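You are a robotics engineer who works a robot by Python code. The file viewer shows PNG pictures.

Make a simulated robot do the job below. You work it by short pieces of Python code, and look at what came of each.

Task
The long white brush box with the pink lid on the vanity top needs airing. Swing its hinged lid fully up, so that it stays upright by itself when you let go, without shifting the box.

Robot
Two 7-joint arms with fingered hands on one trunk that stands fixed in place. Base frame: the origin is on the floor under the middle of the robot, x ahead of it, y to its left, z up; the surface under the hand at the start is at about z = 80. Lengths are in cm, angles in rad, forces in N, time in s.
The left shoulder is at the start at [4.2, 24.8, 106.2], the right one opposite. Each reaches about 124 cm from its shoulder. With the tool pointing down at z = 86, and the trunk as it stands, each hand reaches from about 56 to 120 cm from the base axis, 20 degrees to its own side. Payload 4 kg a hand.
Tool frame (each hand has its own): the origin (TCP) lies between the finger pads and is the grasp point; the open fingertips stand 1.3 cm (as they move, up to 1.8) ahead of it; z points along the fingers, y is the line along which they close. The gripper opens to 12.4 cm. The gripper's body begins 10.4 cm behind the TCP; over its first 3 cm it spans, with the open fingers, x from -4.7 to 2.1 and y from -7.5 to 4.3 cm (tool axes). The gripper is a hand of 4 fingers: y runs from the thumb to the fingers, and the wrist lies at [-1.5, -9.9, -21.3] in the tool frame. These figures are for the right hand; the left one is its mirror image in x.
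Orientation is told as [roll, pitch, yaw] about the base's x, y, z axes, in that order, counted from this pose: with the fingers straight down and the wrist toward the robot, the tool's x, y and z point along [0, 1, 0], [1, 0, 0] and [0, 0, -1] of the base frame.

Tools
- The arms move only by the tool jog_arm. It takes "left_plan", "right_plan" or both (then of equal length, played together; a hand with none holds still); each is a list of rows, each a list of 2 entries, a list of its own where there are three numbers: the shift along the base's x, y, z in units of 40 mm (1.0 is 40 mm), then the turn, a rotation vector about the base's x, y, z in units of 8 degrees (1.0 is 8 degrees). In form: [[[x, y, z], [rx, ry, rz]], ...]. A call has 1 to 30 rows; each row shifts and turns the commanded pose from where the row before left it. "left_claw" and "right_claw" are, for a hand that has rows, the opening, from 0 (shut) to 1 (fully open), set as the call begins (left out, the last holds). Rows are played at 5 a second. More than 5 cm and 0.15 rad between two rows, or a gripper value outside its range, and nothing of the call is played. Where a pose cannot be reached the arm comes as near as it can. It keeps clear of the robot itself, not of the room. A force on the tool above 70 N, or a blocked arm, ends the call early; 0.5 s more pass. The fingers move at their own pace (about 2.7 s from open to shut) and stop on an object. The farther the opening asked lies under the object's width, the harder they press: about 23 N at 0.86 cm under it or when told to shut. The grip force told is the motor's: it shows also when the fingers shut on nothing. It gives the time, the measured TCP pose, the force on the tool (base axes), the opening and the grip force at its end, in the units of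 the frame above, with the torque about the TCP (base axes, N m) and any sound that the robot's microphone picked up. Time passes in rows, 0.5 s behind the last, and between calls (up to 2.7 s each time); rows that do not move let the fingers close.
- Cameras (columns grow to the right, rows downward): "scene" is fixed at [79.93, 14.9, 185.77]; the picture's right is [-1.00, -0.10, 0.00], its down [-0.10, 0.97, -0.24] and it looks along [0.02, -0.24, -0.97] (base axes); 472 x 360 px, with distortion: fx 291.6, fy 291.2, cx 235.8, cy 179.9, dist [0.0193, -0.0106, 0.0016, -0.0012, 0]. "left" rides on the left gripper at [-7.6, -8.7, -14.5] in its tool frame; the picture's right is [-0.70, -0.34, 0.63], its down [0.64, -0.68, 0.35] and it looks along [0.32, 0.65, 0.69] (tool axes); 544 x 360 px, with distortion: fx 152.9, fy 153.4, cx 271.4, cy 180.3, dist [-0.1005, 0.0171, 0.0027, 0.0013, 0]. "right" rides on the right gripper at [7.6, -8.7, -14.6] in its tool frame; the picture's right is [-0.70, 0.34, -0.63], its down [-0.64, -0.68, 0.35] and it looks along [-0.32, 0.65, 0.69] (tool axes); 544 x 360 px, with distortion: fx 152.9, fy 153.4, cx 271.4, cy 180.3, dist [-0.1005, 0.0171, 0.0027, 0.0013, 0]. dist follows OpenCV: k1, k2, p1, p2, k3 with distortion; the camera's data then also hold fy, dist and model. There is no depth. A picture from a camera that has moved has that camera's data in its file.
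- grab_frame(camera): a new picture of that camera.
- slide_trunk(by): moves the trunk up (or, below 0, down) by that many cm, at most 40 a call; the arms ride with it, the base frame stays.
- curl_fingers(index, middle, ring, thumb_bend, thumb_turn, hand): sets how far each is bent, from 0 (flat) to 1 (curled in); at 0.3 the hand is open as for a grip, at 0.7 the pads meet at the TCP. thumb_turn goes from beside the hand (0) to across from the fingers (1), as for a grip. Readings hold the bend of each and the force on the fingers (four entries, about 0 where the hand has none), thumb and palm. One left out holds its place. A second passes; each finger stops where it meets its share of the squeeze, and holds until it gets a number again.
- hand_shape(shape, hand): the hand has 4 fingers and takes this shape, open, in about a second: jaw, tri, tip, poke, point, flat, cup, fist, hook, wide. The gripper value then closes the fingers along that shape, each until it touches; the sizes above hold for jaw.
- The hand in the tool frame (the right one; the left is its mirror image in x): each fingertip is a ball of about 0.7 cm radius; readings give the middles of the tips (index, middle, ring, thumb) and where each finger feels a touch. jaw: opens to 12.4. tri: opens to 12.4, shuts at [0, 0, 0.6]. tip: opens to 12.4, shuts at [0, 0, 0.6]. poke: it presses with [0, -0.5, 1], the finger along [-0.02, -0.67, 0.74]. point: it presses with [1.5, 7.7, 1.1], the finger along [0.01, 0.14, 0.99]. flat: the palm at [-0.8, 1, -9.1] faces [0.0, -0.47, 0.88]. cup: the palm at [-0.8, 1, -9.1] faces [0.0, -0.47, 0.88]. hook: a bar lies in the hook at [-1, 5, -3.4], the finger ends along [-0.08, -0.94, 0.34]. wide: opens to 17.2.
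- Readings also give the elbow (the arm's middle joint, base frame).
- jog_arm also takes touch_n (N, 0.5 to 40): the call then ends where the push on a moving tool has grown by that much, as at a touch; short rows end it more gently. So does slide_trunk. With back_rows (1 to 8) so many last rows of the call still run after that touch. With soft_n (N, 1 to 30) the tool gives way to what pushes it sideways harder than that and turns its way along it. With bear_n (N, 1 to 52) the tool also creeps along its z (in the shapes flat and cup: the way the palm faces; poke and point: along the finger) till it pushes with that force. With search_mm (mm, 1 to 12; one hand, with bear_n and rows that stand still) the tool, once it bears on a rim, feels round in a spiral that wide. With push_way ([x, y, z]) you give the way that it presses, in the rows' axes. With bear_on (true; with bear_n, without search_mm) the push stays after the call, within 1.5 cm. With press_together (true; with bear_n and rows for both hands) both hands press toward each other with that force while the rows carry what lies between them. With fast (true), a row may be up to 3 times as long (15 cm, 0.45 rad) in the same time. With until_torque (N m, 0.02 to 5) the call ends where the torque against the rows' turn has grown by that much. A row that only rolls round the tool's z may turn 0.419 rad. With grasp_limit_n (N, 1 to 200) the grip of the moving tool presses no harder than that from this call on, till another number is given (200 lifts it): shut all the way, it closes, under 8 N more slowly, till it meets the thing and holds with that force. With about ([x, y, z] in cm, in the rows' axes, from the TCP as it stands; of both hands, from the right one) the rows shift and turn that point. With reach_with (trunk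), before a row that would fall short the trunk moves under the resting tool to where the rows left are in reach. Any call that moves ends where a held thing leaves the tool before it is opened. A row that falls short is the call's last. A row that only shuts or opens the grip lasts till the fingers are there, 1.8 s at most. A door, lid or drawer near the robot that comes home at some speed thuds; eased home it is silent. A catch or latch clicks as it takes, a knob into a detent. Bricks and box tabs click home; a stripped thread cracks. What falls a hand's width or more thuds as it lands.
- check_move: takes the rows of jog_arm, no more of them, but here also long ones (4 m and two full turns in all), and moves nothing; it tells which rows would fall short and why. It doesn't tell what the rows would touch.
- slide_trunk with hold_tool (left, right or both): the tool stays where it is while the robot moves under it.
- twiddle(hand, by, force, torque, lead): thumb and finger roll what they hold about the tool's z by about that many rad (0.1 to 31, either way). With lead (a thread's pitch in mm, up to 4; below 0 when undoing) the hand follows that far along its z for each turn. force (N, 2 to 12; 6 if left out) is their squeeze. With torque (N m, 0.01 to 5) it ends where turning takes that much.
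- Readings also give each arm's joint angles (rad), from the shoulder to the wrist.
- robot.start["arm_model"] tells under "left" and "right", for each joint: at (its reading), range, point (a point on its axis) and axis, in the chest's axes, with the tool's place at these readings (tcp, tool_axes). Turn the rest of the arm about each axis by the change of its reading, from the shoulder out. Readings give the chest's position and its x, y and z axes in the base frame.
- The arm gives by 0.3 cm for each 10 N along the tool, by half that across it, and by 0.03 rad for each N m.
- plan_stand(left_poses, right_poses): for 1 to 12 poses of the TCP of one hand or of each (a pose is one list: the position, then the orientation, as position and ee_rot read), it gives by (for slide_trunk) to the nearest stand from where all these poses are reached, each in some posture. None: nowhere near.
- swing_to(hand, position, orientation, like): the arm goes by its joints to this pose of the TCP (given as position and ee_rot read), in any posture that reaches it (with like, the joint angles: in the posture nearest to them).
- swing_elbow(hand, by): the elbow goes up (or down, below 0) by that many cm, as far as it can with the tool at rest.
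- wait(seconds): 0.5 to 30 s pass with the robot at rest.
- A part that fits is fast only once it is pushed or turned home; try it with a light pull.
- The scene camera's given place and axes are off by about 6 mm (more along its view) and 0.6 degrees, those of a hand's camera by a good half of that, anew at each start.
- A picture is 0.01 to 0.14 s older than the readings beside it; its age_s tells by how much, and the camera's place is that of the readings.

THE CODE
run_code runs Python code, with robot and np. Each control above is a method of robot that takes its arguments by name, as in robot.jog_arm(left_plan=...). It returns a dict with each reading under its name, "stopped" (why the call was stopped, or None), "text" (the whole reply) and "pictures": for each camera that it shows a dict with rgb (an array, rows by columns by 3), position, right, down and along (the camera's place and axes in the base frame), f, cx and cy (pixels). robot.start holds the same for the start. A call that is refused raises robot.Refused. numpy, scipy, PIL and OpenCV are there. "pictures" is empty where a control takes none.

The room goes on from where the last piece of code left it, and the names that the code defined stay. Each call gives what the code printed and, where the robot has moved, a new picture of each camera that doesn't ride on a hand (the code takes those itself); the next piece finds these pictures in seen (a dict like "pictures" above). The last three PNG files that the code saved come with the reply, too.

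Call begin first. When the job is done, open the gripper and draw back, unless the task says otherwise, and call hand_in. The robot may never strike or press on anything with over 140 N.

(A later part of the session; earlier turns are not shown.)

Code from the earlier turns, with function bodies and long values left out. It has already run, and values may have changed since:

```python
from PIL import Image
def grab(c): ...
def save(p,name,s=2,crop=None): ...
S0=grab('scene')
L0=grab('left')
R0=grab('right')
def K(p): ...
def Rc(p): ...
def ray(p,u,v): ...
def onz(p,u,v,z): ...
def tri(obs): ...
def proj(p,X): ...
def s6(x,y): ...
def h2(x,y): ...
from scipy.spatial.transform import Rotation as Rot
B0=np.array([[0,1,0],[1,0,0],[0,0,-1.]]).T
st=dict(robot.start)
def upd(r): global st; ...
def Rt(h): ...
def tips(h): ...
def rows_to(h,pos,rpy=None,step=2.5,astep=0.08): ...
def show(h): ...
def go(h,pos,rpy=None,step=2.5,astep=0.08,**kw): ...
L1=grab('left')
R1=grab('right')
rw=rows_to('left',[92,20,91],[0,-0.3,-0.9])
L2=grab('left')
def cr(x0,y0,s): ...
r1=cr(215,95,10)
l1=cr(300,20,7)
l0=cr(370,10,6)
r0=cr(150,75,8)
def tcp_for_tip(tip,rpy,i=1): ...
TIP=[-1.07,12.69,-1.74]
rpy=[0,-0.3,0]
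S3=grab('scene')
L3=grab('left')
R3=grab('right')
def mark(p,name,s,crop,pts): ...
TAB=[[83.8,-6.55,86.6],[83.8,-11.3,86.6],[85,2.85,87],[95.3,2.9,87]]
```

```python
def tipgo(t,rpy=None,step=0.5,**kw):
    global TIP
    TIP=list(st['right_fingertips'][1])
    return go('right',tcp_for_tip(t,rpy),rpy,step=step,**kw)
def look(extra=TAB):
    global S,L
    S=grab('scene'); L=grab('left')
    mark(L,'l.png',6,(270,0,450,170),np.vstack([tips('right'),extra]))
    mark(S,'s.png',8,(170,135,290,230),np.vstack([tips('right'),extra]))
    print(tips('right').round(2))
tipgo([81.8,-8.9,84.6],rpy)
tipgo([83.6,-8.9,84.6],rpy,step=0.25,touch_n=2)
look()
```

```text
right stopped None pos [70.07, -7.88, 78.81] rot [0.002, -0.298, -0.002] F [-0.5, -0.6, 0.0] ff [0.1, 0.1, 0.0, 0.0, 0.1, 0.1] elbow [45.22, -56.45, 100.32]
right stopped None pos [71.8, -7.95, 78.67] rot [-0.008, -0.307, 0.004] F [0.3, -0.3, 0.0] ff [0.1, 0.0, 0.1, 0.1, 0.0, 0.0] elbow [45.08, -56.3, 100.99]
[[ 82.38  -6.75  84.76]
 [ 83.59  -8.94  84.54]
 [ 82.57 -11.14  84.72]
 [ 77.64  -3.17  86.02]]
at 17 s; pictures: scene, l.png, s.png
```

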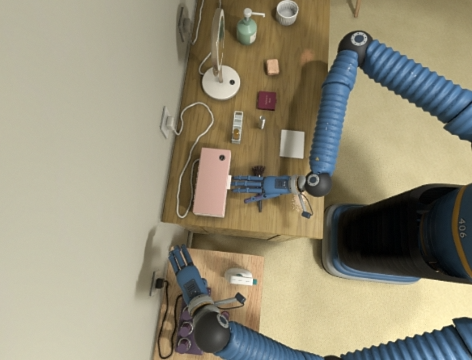

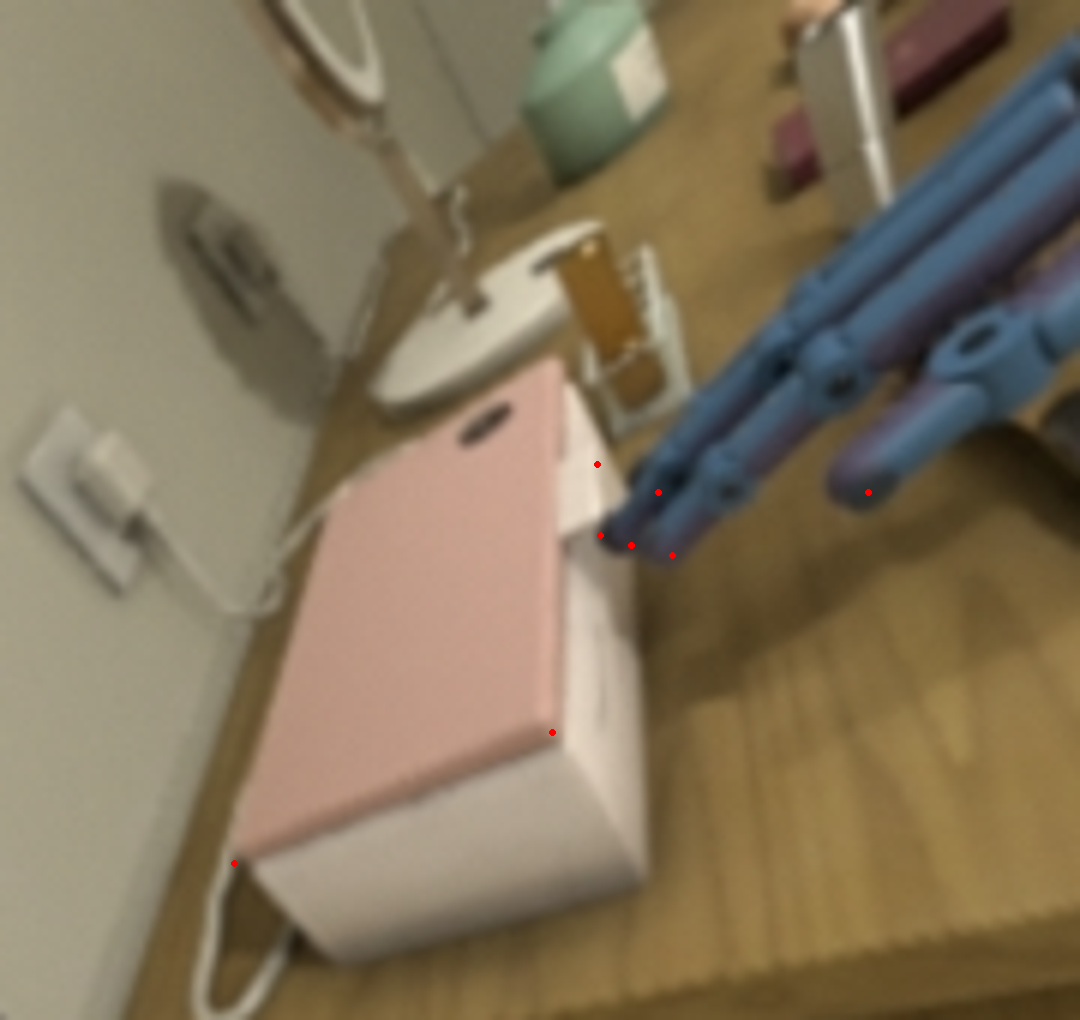

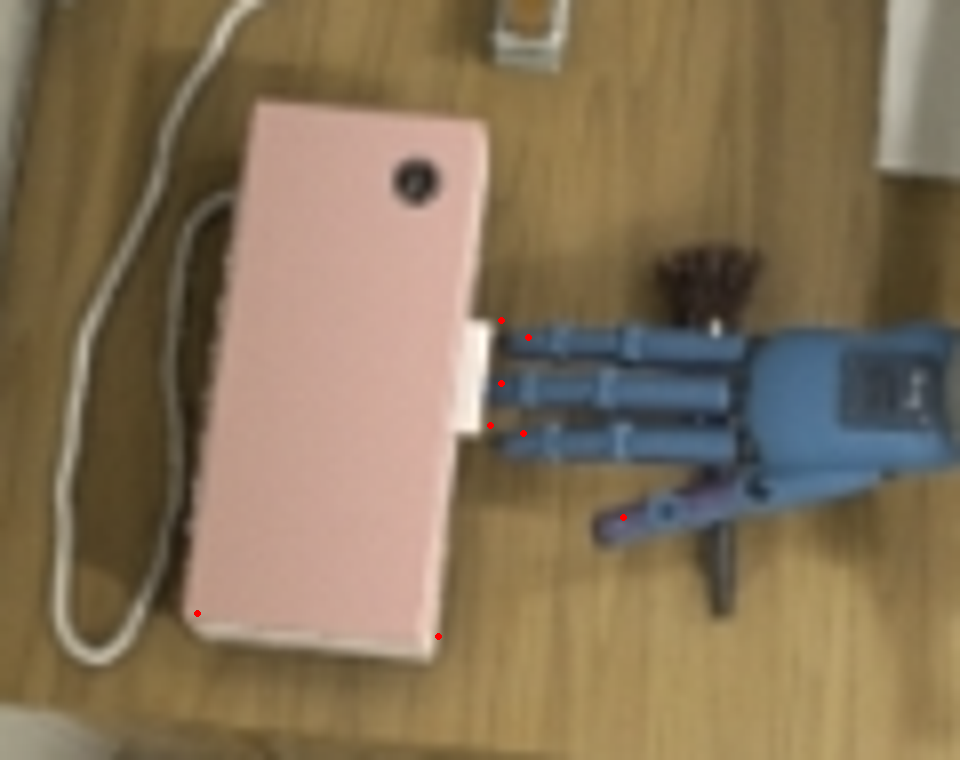

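```python
tipgo([83.9,-8.9,84.8],rpy,step=0.2,touch_n=2)
print(tips('right').round(2))
tipgo([84.0,-8.9,87.0],rpy,step=0.25,touch_n=6)
print(st['text'][-900:])
look()
```

```text
right stopped None pos [71.85, -7.85, 78.97] rot [0.002, -0.297, 0.0] F [-0.5, -0.6, 0.1] ff [0.1, 0.0, 0.1, 0.0, 0.1, 0.0] elbow [45.46, -56.15, 100.82]
[[ 82.49  -6.72  84.97]
 [ 83.7   -8.9   84.72]
 [ 82.67 -11.1   84.88]
 [ 77.77  -3.15  86.3 ]]
right stopped None pos [72.19, -7.8, 81.2] rot [0.002, -0.293, 0.0] F [-0.6, 0.2, 0.0] ff [0.1, 0.6, 0.0, 0.1, 0.0, 0.0] elbow [45.34, -56.24, 101.89]
]
left_joint angles: [1.138, 0.496, -0.464, 1.48, 1.218, -1.307, -0.382]
left_elbow: [44.85, 48.0, 83.33]
right_position: [72.19, -7.8, 81.2]
right_ee_rot: [0.002, -0.293, 0.0]
right_contact_force: [-0.6, 0.2, 0.0]
right_torque: [-0.01, 0.02, -0.02]
right_finger_gap: 0.02
right_gripper_force: 0.0
right_shape: flat
right_bend: [0.0, 0.0, 0.0, 0.95, 0.0]
right_finger forces: [0.1, 0.6, 0.0, 0.1, 0.0, 0.0]
right_fingertips: [[1.14, 11.93, -2.62], [-1.12, 13.03, -1.87], [-3.25, 12.08, -2.49], [4.71, 7.81, -5.27]]
right_touch: [-, [-1.08, 13.02, -3.02], -, -]
right_joint angles: [1.616, 0.719, -1.602, 2.142, 0.501, -1.428, 1.522]
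right_elbow: [45.34, -56.24, 101.89]
right joints allow a turn about the tool's z of: [1.571, -4.363]
trunk travel left (down, up): [-22.5, 25.3]
chest position: [0.86, -0.02, 106.66]
chest axes: [[0.9875, 0.0, -0.1577], [0.0, 1.0, -0.0002], [0.1577, 0.0002, 0.9875]]
[[ 82.85  -6.67  87.16]
 [ 84.13  -8.92  86.75]
 [ 83.04 -11.05  87.07]
 [ 78.14  -3.1   88.51]]
at 21 s; pictures: scene, l.png, s.png
```

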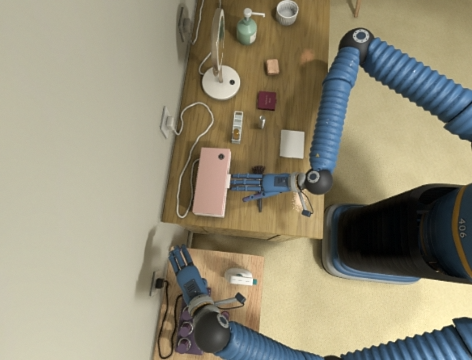

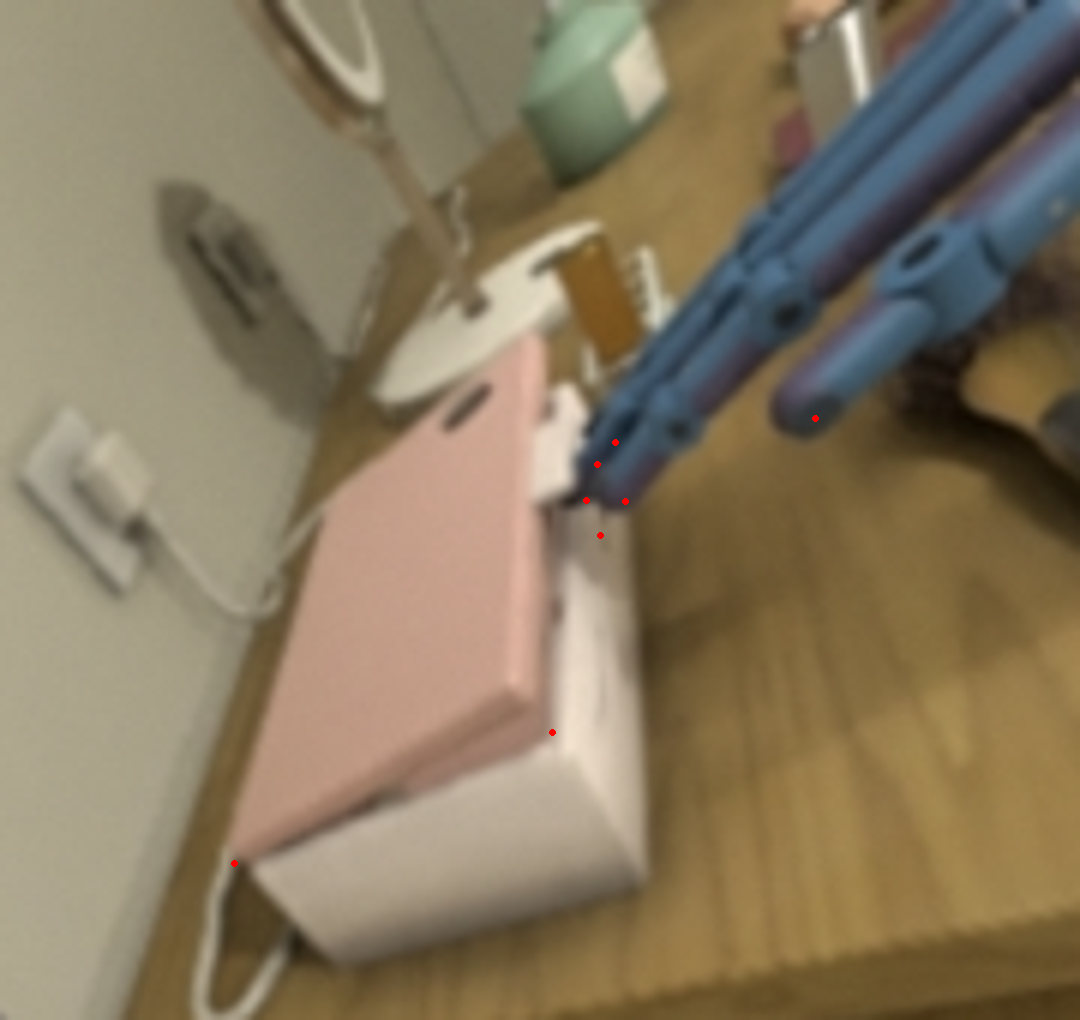

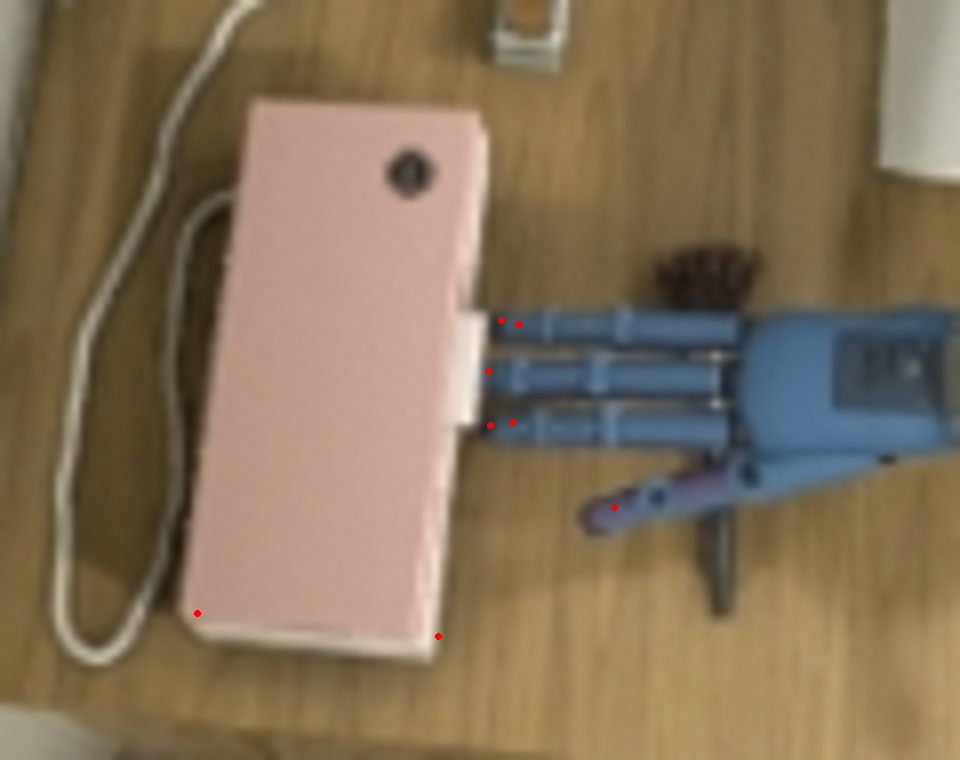

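```python
H=np.array([95.4,-8.9,86.5])
def arcpt(a,r): a=np.radians(a); return H+np.array([-r*np.cos(a),0,r*np.sin(a)])
def arc(a1,r1,da=2.5,**kw):
    t=tips('right')[1]; d=t-H; a0=np.degrees(np.arctan2(d[2],-d[0])); r0=np.hypot(d[0],d[2])
    n=int(np.ceil(abs(a1-a0)/da)); pts=[t]+[arcpt(a0+(a1-a0)*k/n,r0+(r1-r0)*k/n) for k in range(1,n+1)]
    rows=[[((pts[k+1]-pts[k])/4).tolist(),[0,0,0]] for k in range(n)]
    upd(robot.jog_arm(right_plan=rows,**kw)); show('right')
    d=tips('right')[1]-H; print('ang',np.degrees(np.arctan2(d[2],-d[0])).round(1),'r',np.hypot(d[0],d[2]).round(2),st.get('right_touch'),[l for l in st['text'].split('\n') if 'sound' in l.lower()])
arc(20,10.4,da=2,touch_n=4)
arc(42,10.0,touch_n=4)
look()
```

```text
right stopped None pos [73.65, -7.83, 84.54] rot [0.002, -0.293, 0.0] F [-0.1, -0.2, -0.7] ff [0.1, 0.7, 0.0, 0.0, 0.0, 0.0] elbow [46.1, -56.11, 103.38]
ang 20.1 r 10.45 [None, [-1.08, 13.63, -2.37], None, None] []
right stopped None pos [76.09, -7.71, 87.67] rot [0.002, -0.293, 0.0] F [-0.4, -0.1, -1.3] ff [0.1, 0.5, 0.1, 0.0, 0.1, 0.1] elbow [46.26, -55.62, 105.5]
ang 43.7 r 10.12 [None, [-0.97, 13.82, -2.01], None, None] []
[[ 86.75  -6.58  93.63]
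 [ 88.08  -8.81  93.49]
 [ 86.94 -10.96  93.54]
 [ 82.04  -3.01  94.98]]
at 26 s; pictures: scene, l.png, s.png
```

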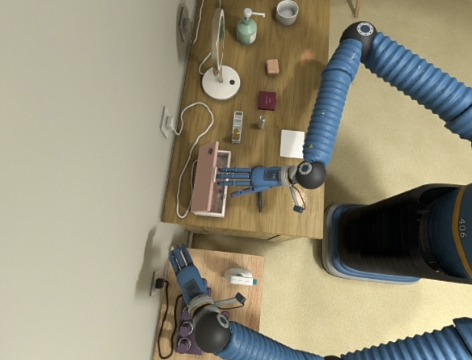

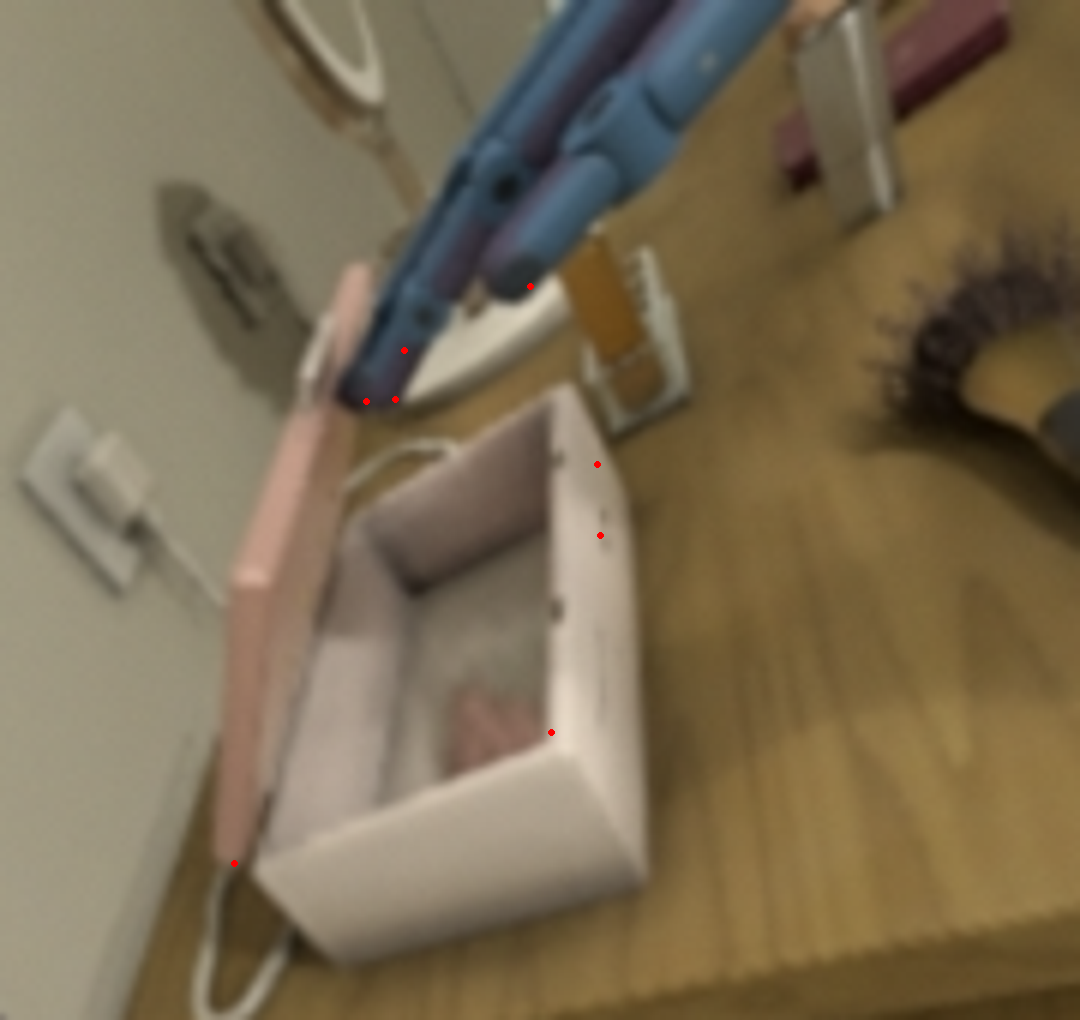

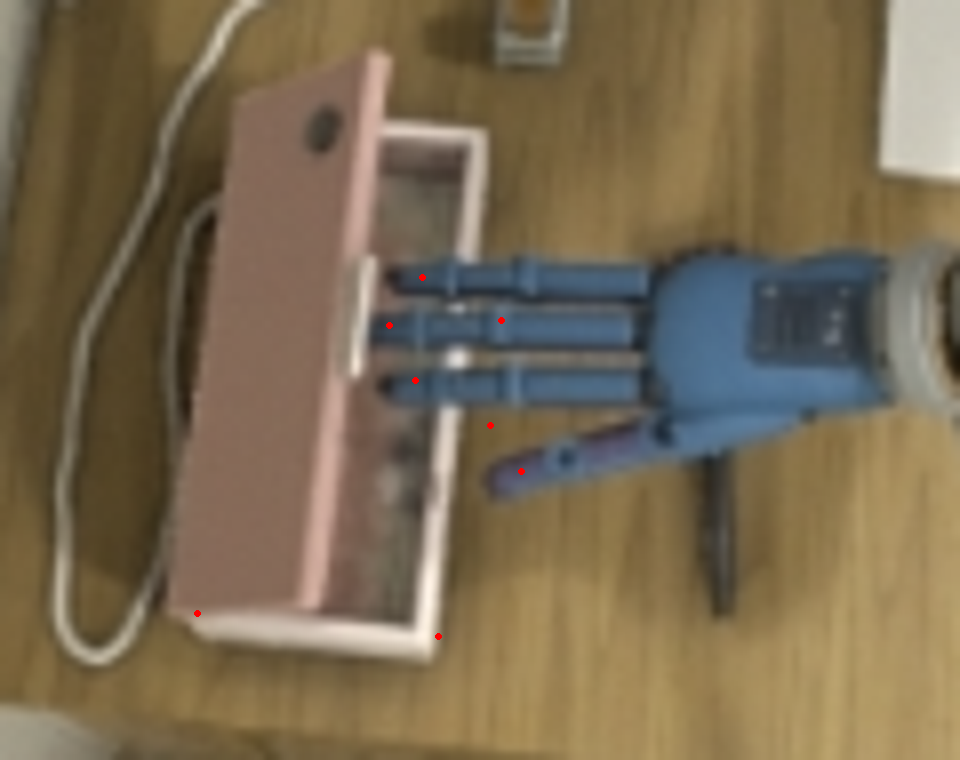

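```python
arc(62,9.6,touch_n=3)
arc(80,9.5,da=2,touch_n=2.5)
look()
```

```text
right stopped None pos [78.93, -7.75, 89.12] rot [0.002, -0.297, 0.001] F [-0.7, 0.5, -0.4] ff [0.0, 0.3, 0.1, 0.1, 0.0, 0.0] elbow [47.02, -54.87, 105.92]
ang 61.7 r 9.94 [None, [-0.97, 13.82, -2.01], None, None] []
right stopped None pos [82.07, -7.87, 89.83] rot [0.002, -0.297, 0.001] F [-0.4, -0.2, 0.2] ff [0.0, 0.1, 0.0, 0.1, 0.1, 0.0] elbow [47.45, -54.12, 106.62]
ang 81.7 r 9.13 [None, [-0.97, 13.82, -2.01], None, None] []
[[ 92.71  -6.72  95.83]
 [ 94.08  -8.9   95.53]
 [ 92.9  -11.11  95.74]
 [ 87.99  -3.16  97.16]]
at 31 s; pictures: scene, l.png, s.png
```

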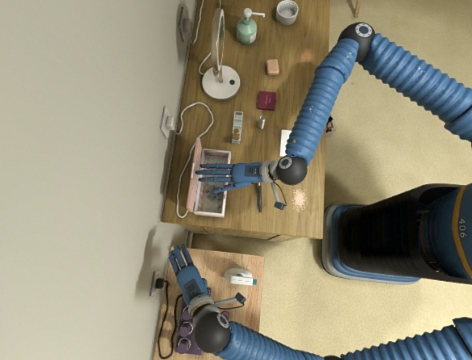

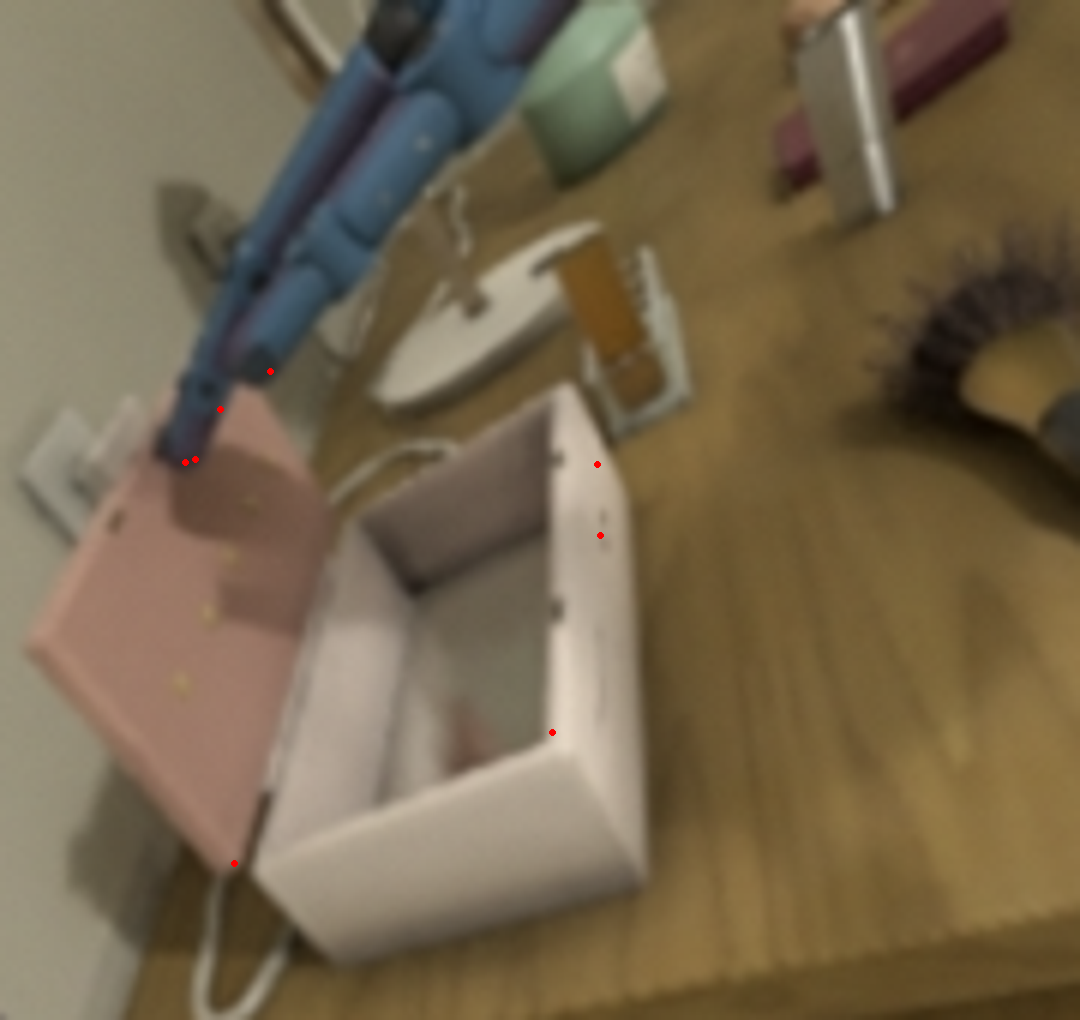

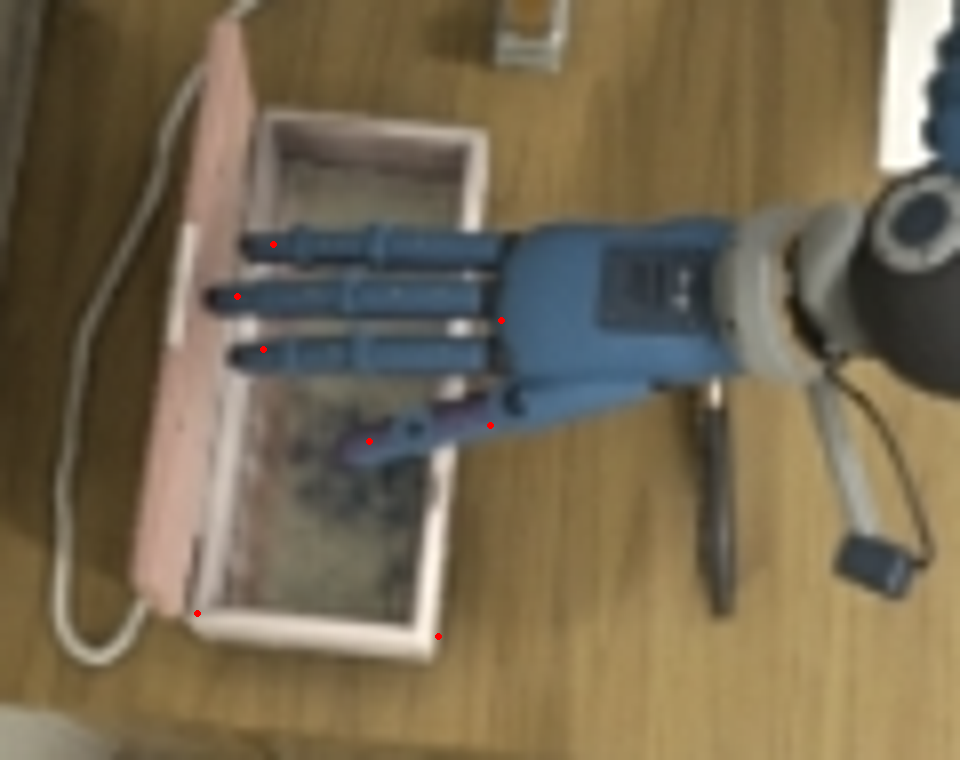

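```python
for k in range(8):
    upd(robot.jog_arm(right_plan=[[[0.15/4,0,0],[0,0,0]]]*2))
    ff=st['right_finger forces']
    print(k,tips('right')[1].round(2),ff,st['right_contact_force'],st.get('right_touch') if 'right_touch' in st['text'] else 'no touch',[l for l in st['text'].split('\n') if 'sound' in l.lower() or 'heard' in l.lower()])
    if max(ff[:3])>0.7: break
look()
```

```text
0 [94.13 -8.93 95.55] [0.0, 0.3, 0.1, 0.0, 0.1, 0.1] [-0.8, -0.6, -0.2] no touch []
1 [94.53 -8.88 95.54] [0.0, 0.3, 0.0, 0.1, 0.0, 0.0] [0.1, 0.8, 0.2] no touch []
2 [94.93 -8.82 95.52] [0.1, 0.2, 0.0, 0.0, 0.0, 0.0] [-0.2, -0.7, 0.6] no touch []
3 [95.22 -8.84 95.56] [0.1, 0.3, 0.0, 0.0, 0.0, 0.0] [0.5, -0.5, 0.2] no touch []
4 [95.51 -8.93 95.61] [0.0, 0.3, 0.0, 0.0, 0.0, 0.1] [0.0, 0.4, 0.4] no touch []
5 [95.78 -8.88 95.49] [0.1, 0.1, 0.1, 0.1, 0.0, 0.1] [-1.0, 0.4, -0.4] no touch []
6 [95.93 -8.91 95.58] [0.0, 0.0, 0.0, 0.1, 0.0, 0.0] [0.1, -0.1, -0.4] no touch []
7 [96.4  -8.91 95.57] [0.0, 0.2, 0.1, 0.0, 0.0, 0.0] [0.0, 0.8, -0.7] no touch []
[[ 95.03  -6.73  95.87]
 [ 96.4   -8.91  95.57]
 [ 95.22 -11.12  95.78]
 [ 90.31  -3.17  97.2 ]]
at 37 s; pictures: scene, l.png, s.png
```

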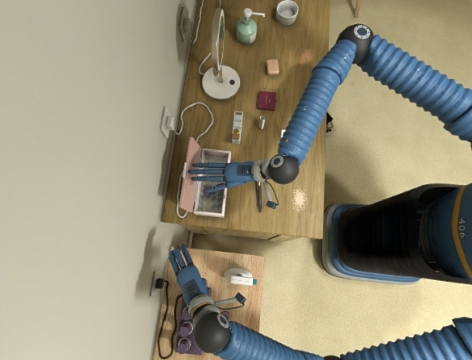

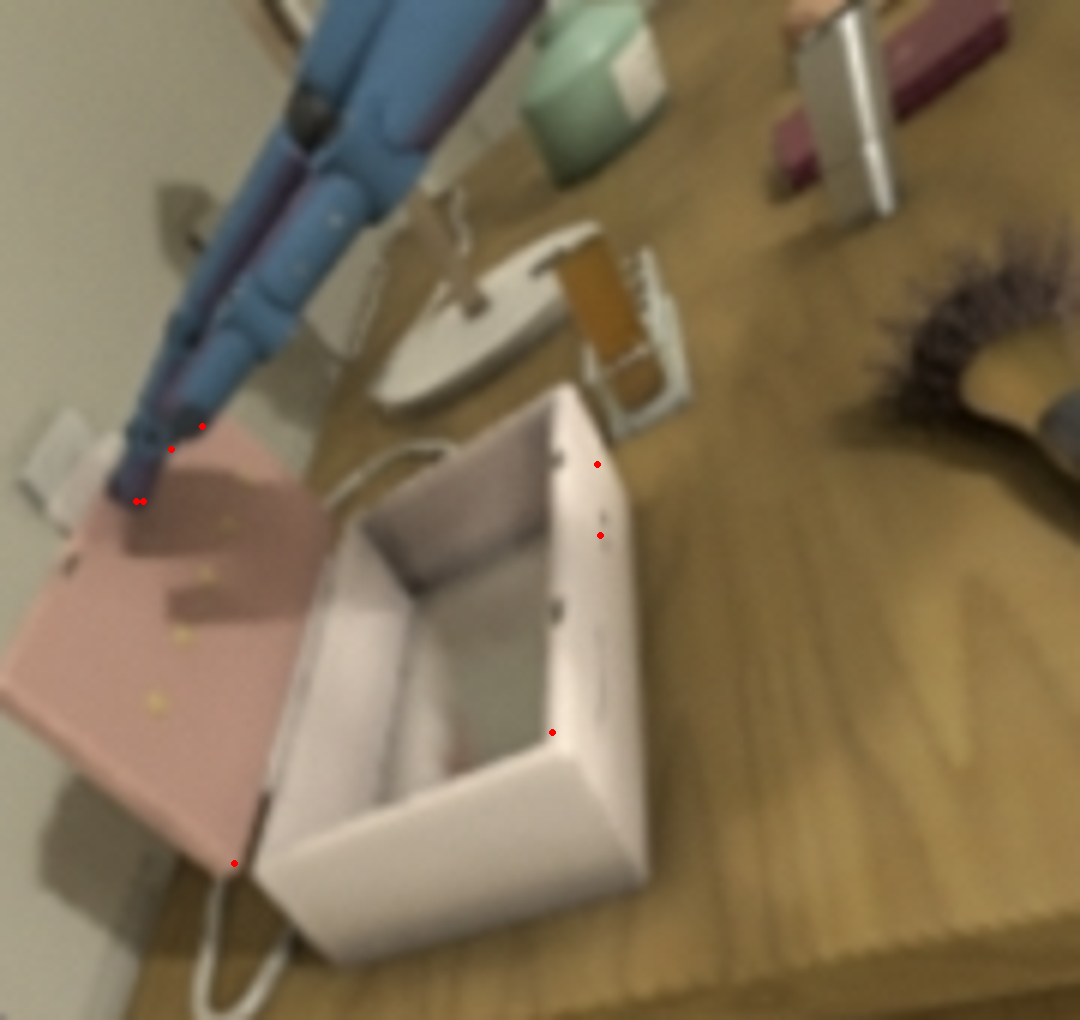

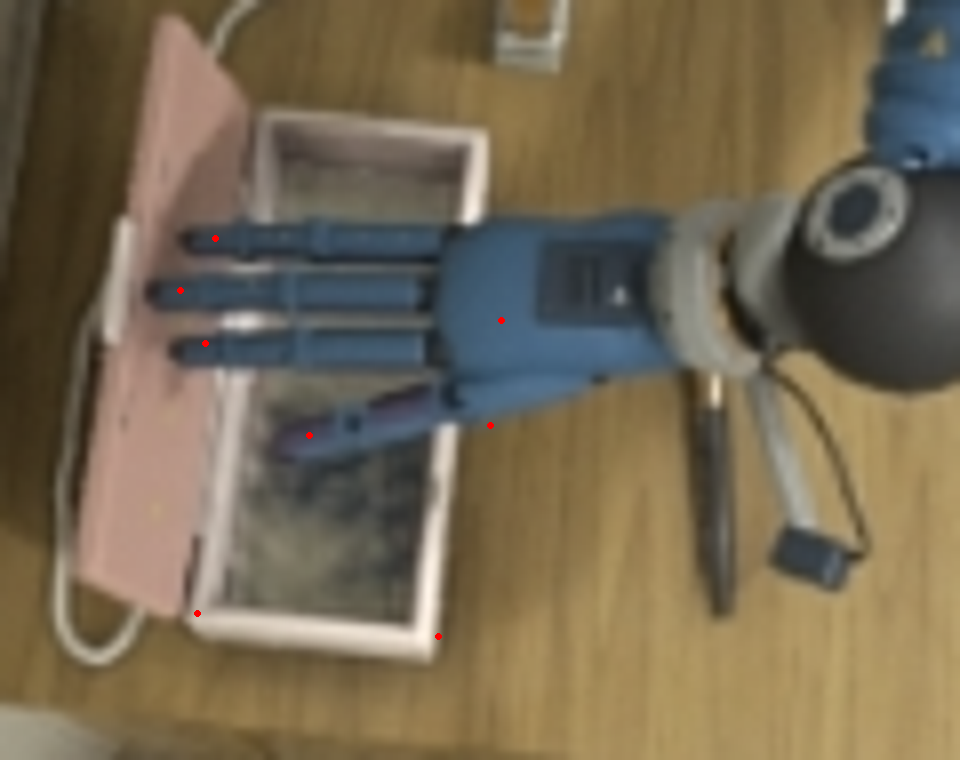

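```python
for k in range(8):
    upd(robot.jog_arm(right_plan=[[[0.1/4,0,-0.025/4],[0,0,0]]]*2))
    ff=st['right_finger forces']
    print(k,tips('right')[1].round(2),ff,st['right_contact_force'],st['right_torque'],[l for l in st['text'].split('\n') if 'sound' in l.lower() or 'heard' in l.lower()])
    if max(ff[:3])>0.55: break
look()
```

```text
0 [96.53 -8.84 95.46] [0.0, 0.0, 0.0, 0.0, 0.1, 0.0] [0.5, -0.7, 0.1] [0.0, 0.02, -0.02] []
1 [96.64 -8.99 95.48] [0.1, 1.2, 0.0, 0.0, 0.0, 0.0] [-0.8, 0.5, 0.6] [-0.04, -0.1, -0.02] []
[[ 95.4   -6.75  95.83]
 [ 96.64  -8.99  95.48]
 [ 95.58 -11.14  95.74]
 [ 90.69  -3.18  97.16]]
at 38 s; pictures: scene, l.png, s.png
```

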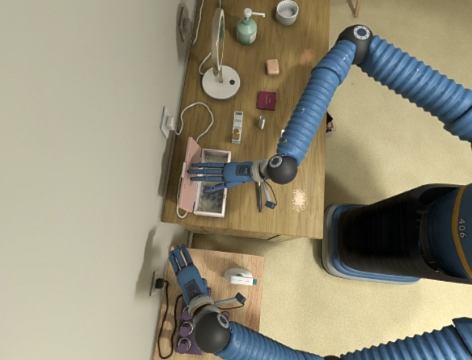

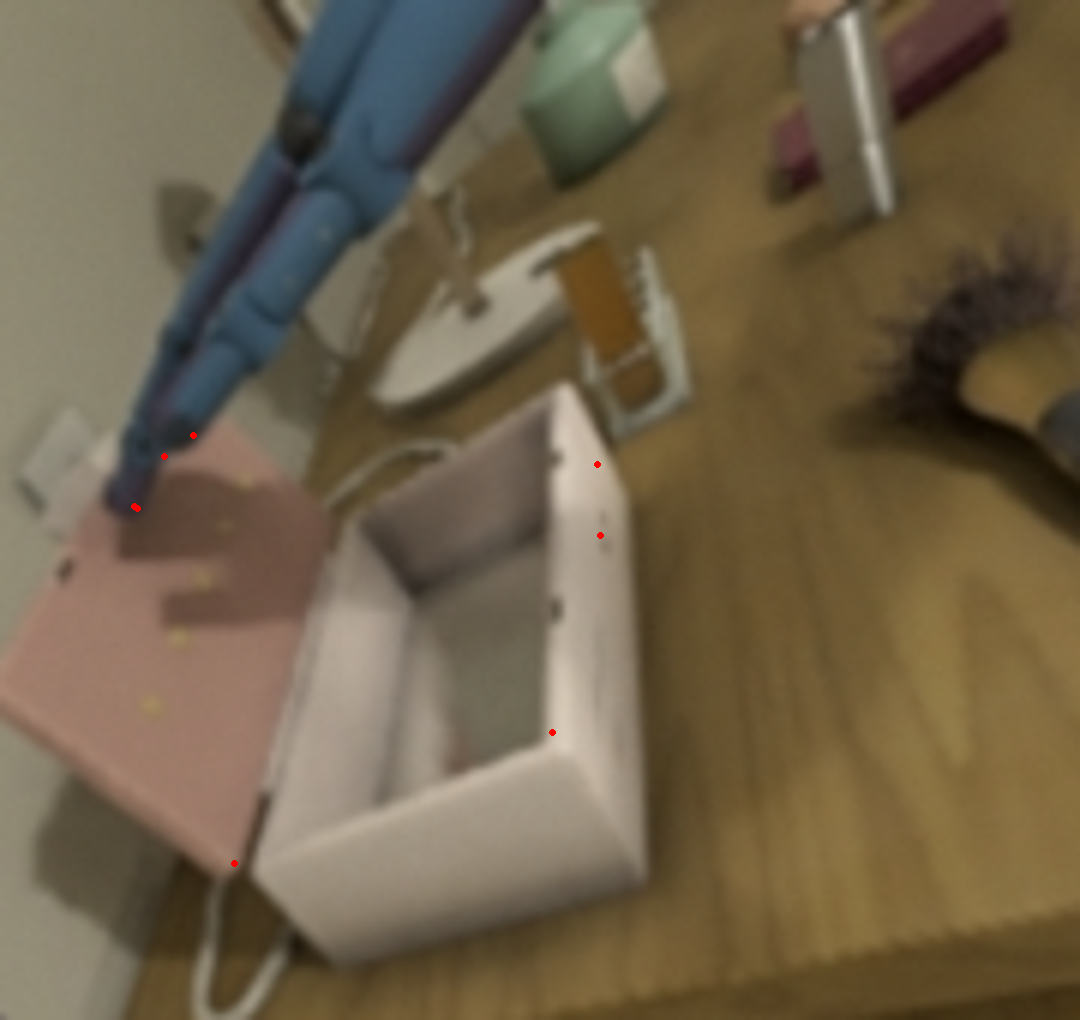

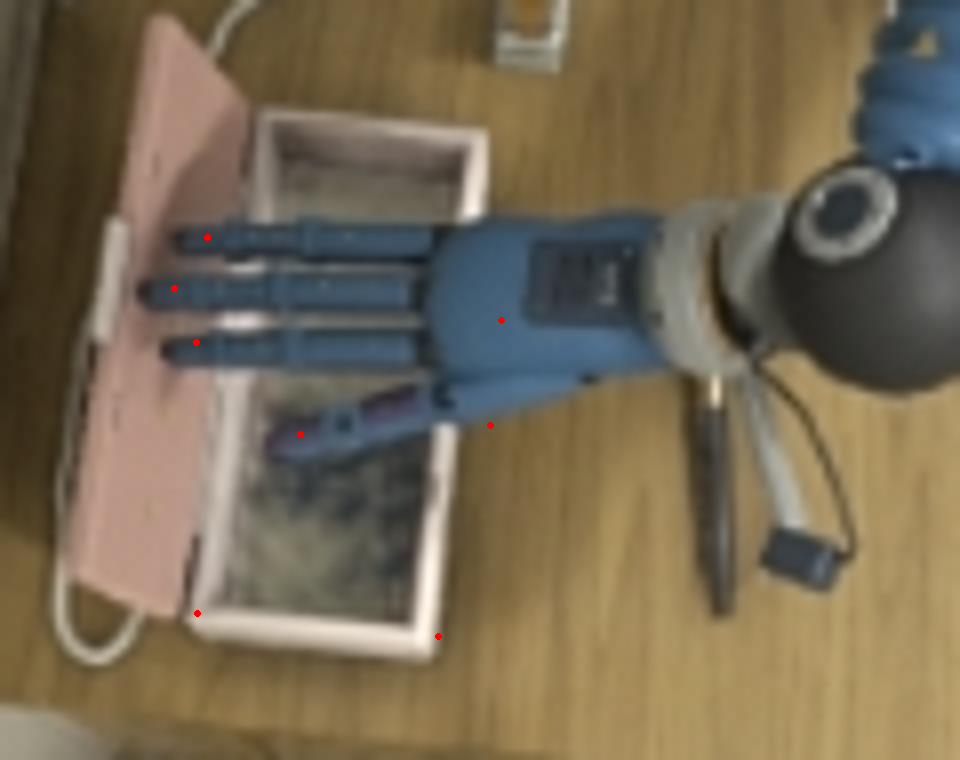

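```python
Sa,La=S,L
upd(robot.jog_arm(right_plan=[[[-0.2/4,0,0],[0,0,0]]]*10)); show('right')
upd(robot.wait(seconds=4))
look()
```

```text
right stopped None pos [82.66, -7.88, 89.81] rot [0.002, -0.296, 0.001] F [-0.1, -0.3, 0.3] ff [0.0, 0.0, 0.0, 0.0, 0.0, 0.1] elbow [47.86, -53.86, 106.1]
[[ 93.33  -6.73  95.8 ]
 [ 94.54  -8.95  95.52]
 [ 93.51 -11.12  95.71]
 [ 88.61  -3.17  97.14]]
at 45 s; pictures: scene, l.png, s.png
```

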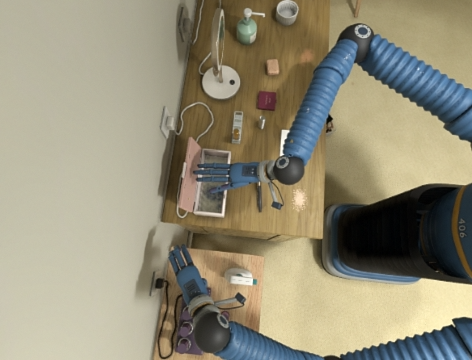

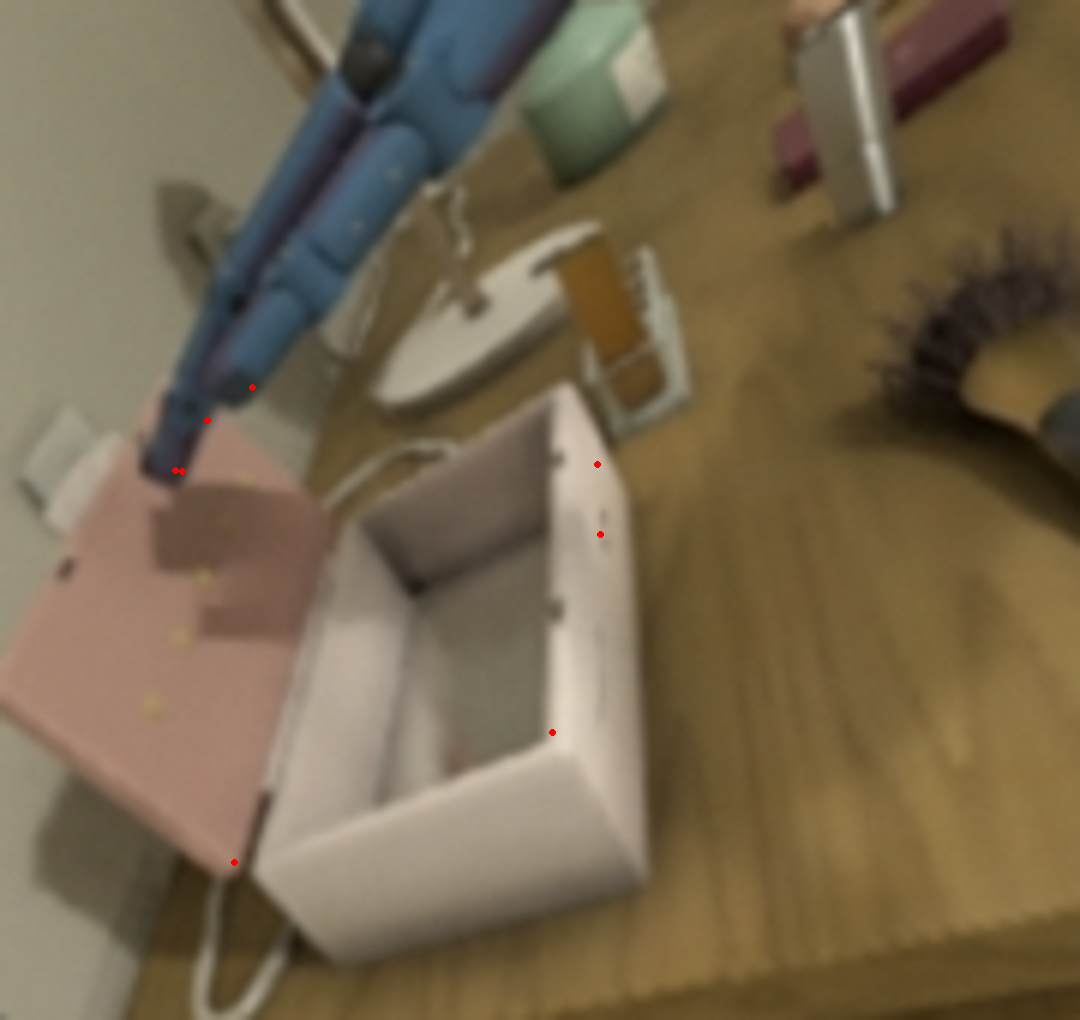

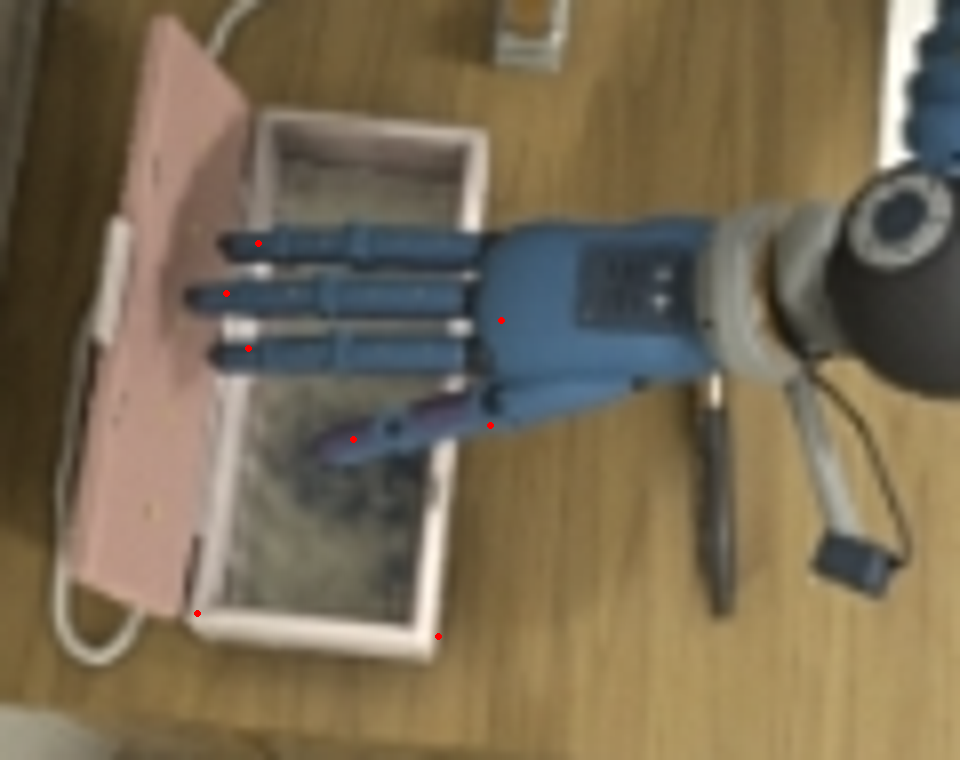

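```python
go('right',[62,-10,100],[0,-0.2,0],step=1.5)
Lb=grab('left')
go('left',[82,30,108],[0,0,-0.6],step=2)
go('right',[57,-24,113],[0,0,0],step=2)
upd(robot.hand_shape(shape='jaw',hand='right'))
upd(robot.wait(seconds=8))
S9=grab('scene'); L9=grab('left'); R9=grab('right')
a=Image.fromarray(S0['rgb']).crop((160,100,320,240)).resize((640,560),Image.BICUBIC)
b=Image.fromarray(S9['rgb']).crop((160,100,320,240)).resize((640,560),Image.BICUBIC)
c=Image.new('RGB',(1280,560)); c.paste(a,(0,0)); c.paste(b,(640,0)); c.save('cmp.png')
def lidpts(a):
    a=np.radians(a); return [[95.5-10.5*np.cos(a),y,86.5+10.5*np.sin(a)] for y in (2.9,-20.1)]
mark(Lb,'l.png',6,(250,20,420,170),np.vstack([lidpts(90),lidpts(100),lidpts(110)]))
save(R9,'r.png',2)
print(st['right_finger_gap'],st['left_finger_gap'])
```

```text
right stopped None pos [62.14, -9.9, 99.99] rot [0.0, -0.211, 0.001] F [0.3, -0.3, 0.5] ff [0.0, 0.0, 0.0, 0.0, 0.0, 0.0] elbow [43.09, -59.15, 112.38]
left stopped None pos [82.11, 30.04, 107.98] rot [-0.004, -0.001, -0.602] F [-0.2, 0.8, -0.2] ff [0.1, 0.0, 0.0, 0.0, 0.1, 0.1] elbow [45.53, 54.46, 95.28]
right stopped None pos [56.94, -24.24, 112.96] rot [-0.001, 0.005, -0.001] F [0.2, 0.0, 0.2] ff [0.0, 0.0, 0.0, 0.0, 0.0, 0.0] elbow [31.86, -67.58, 116.46]
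10.74 12.36
at 64 s; pictures: scene, cmp.png, l.png, r.png
```

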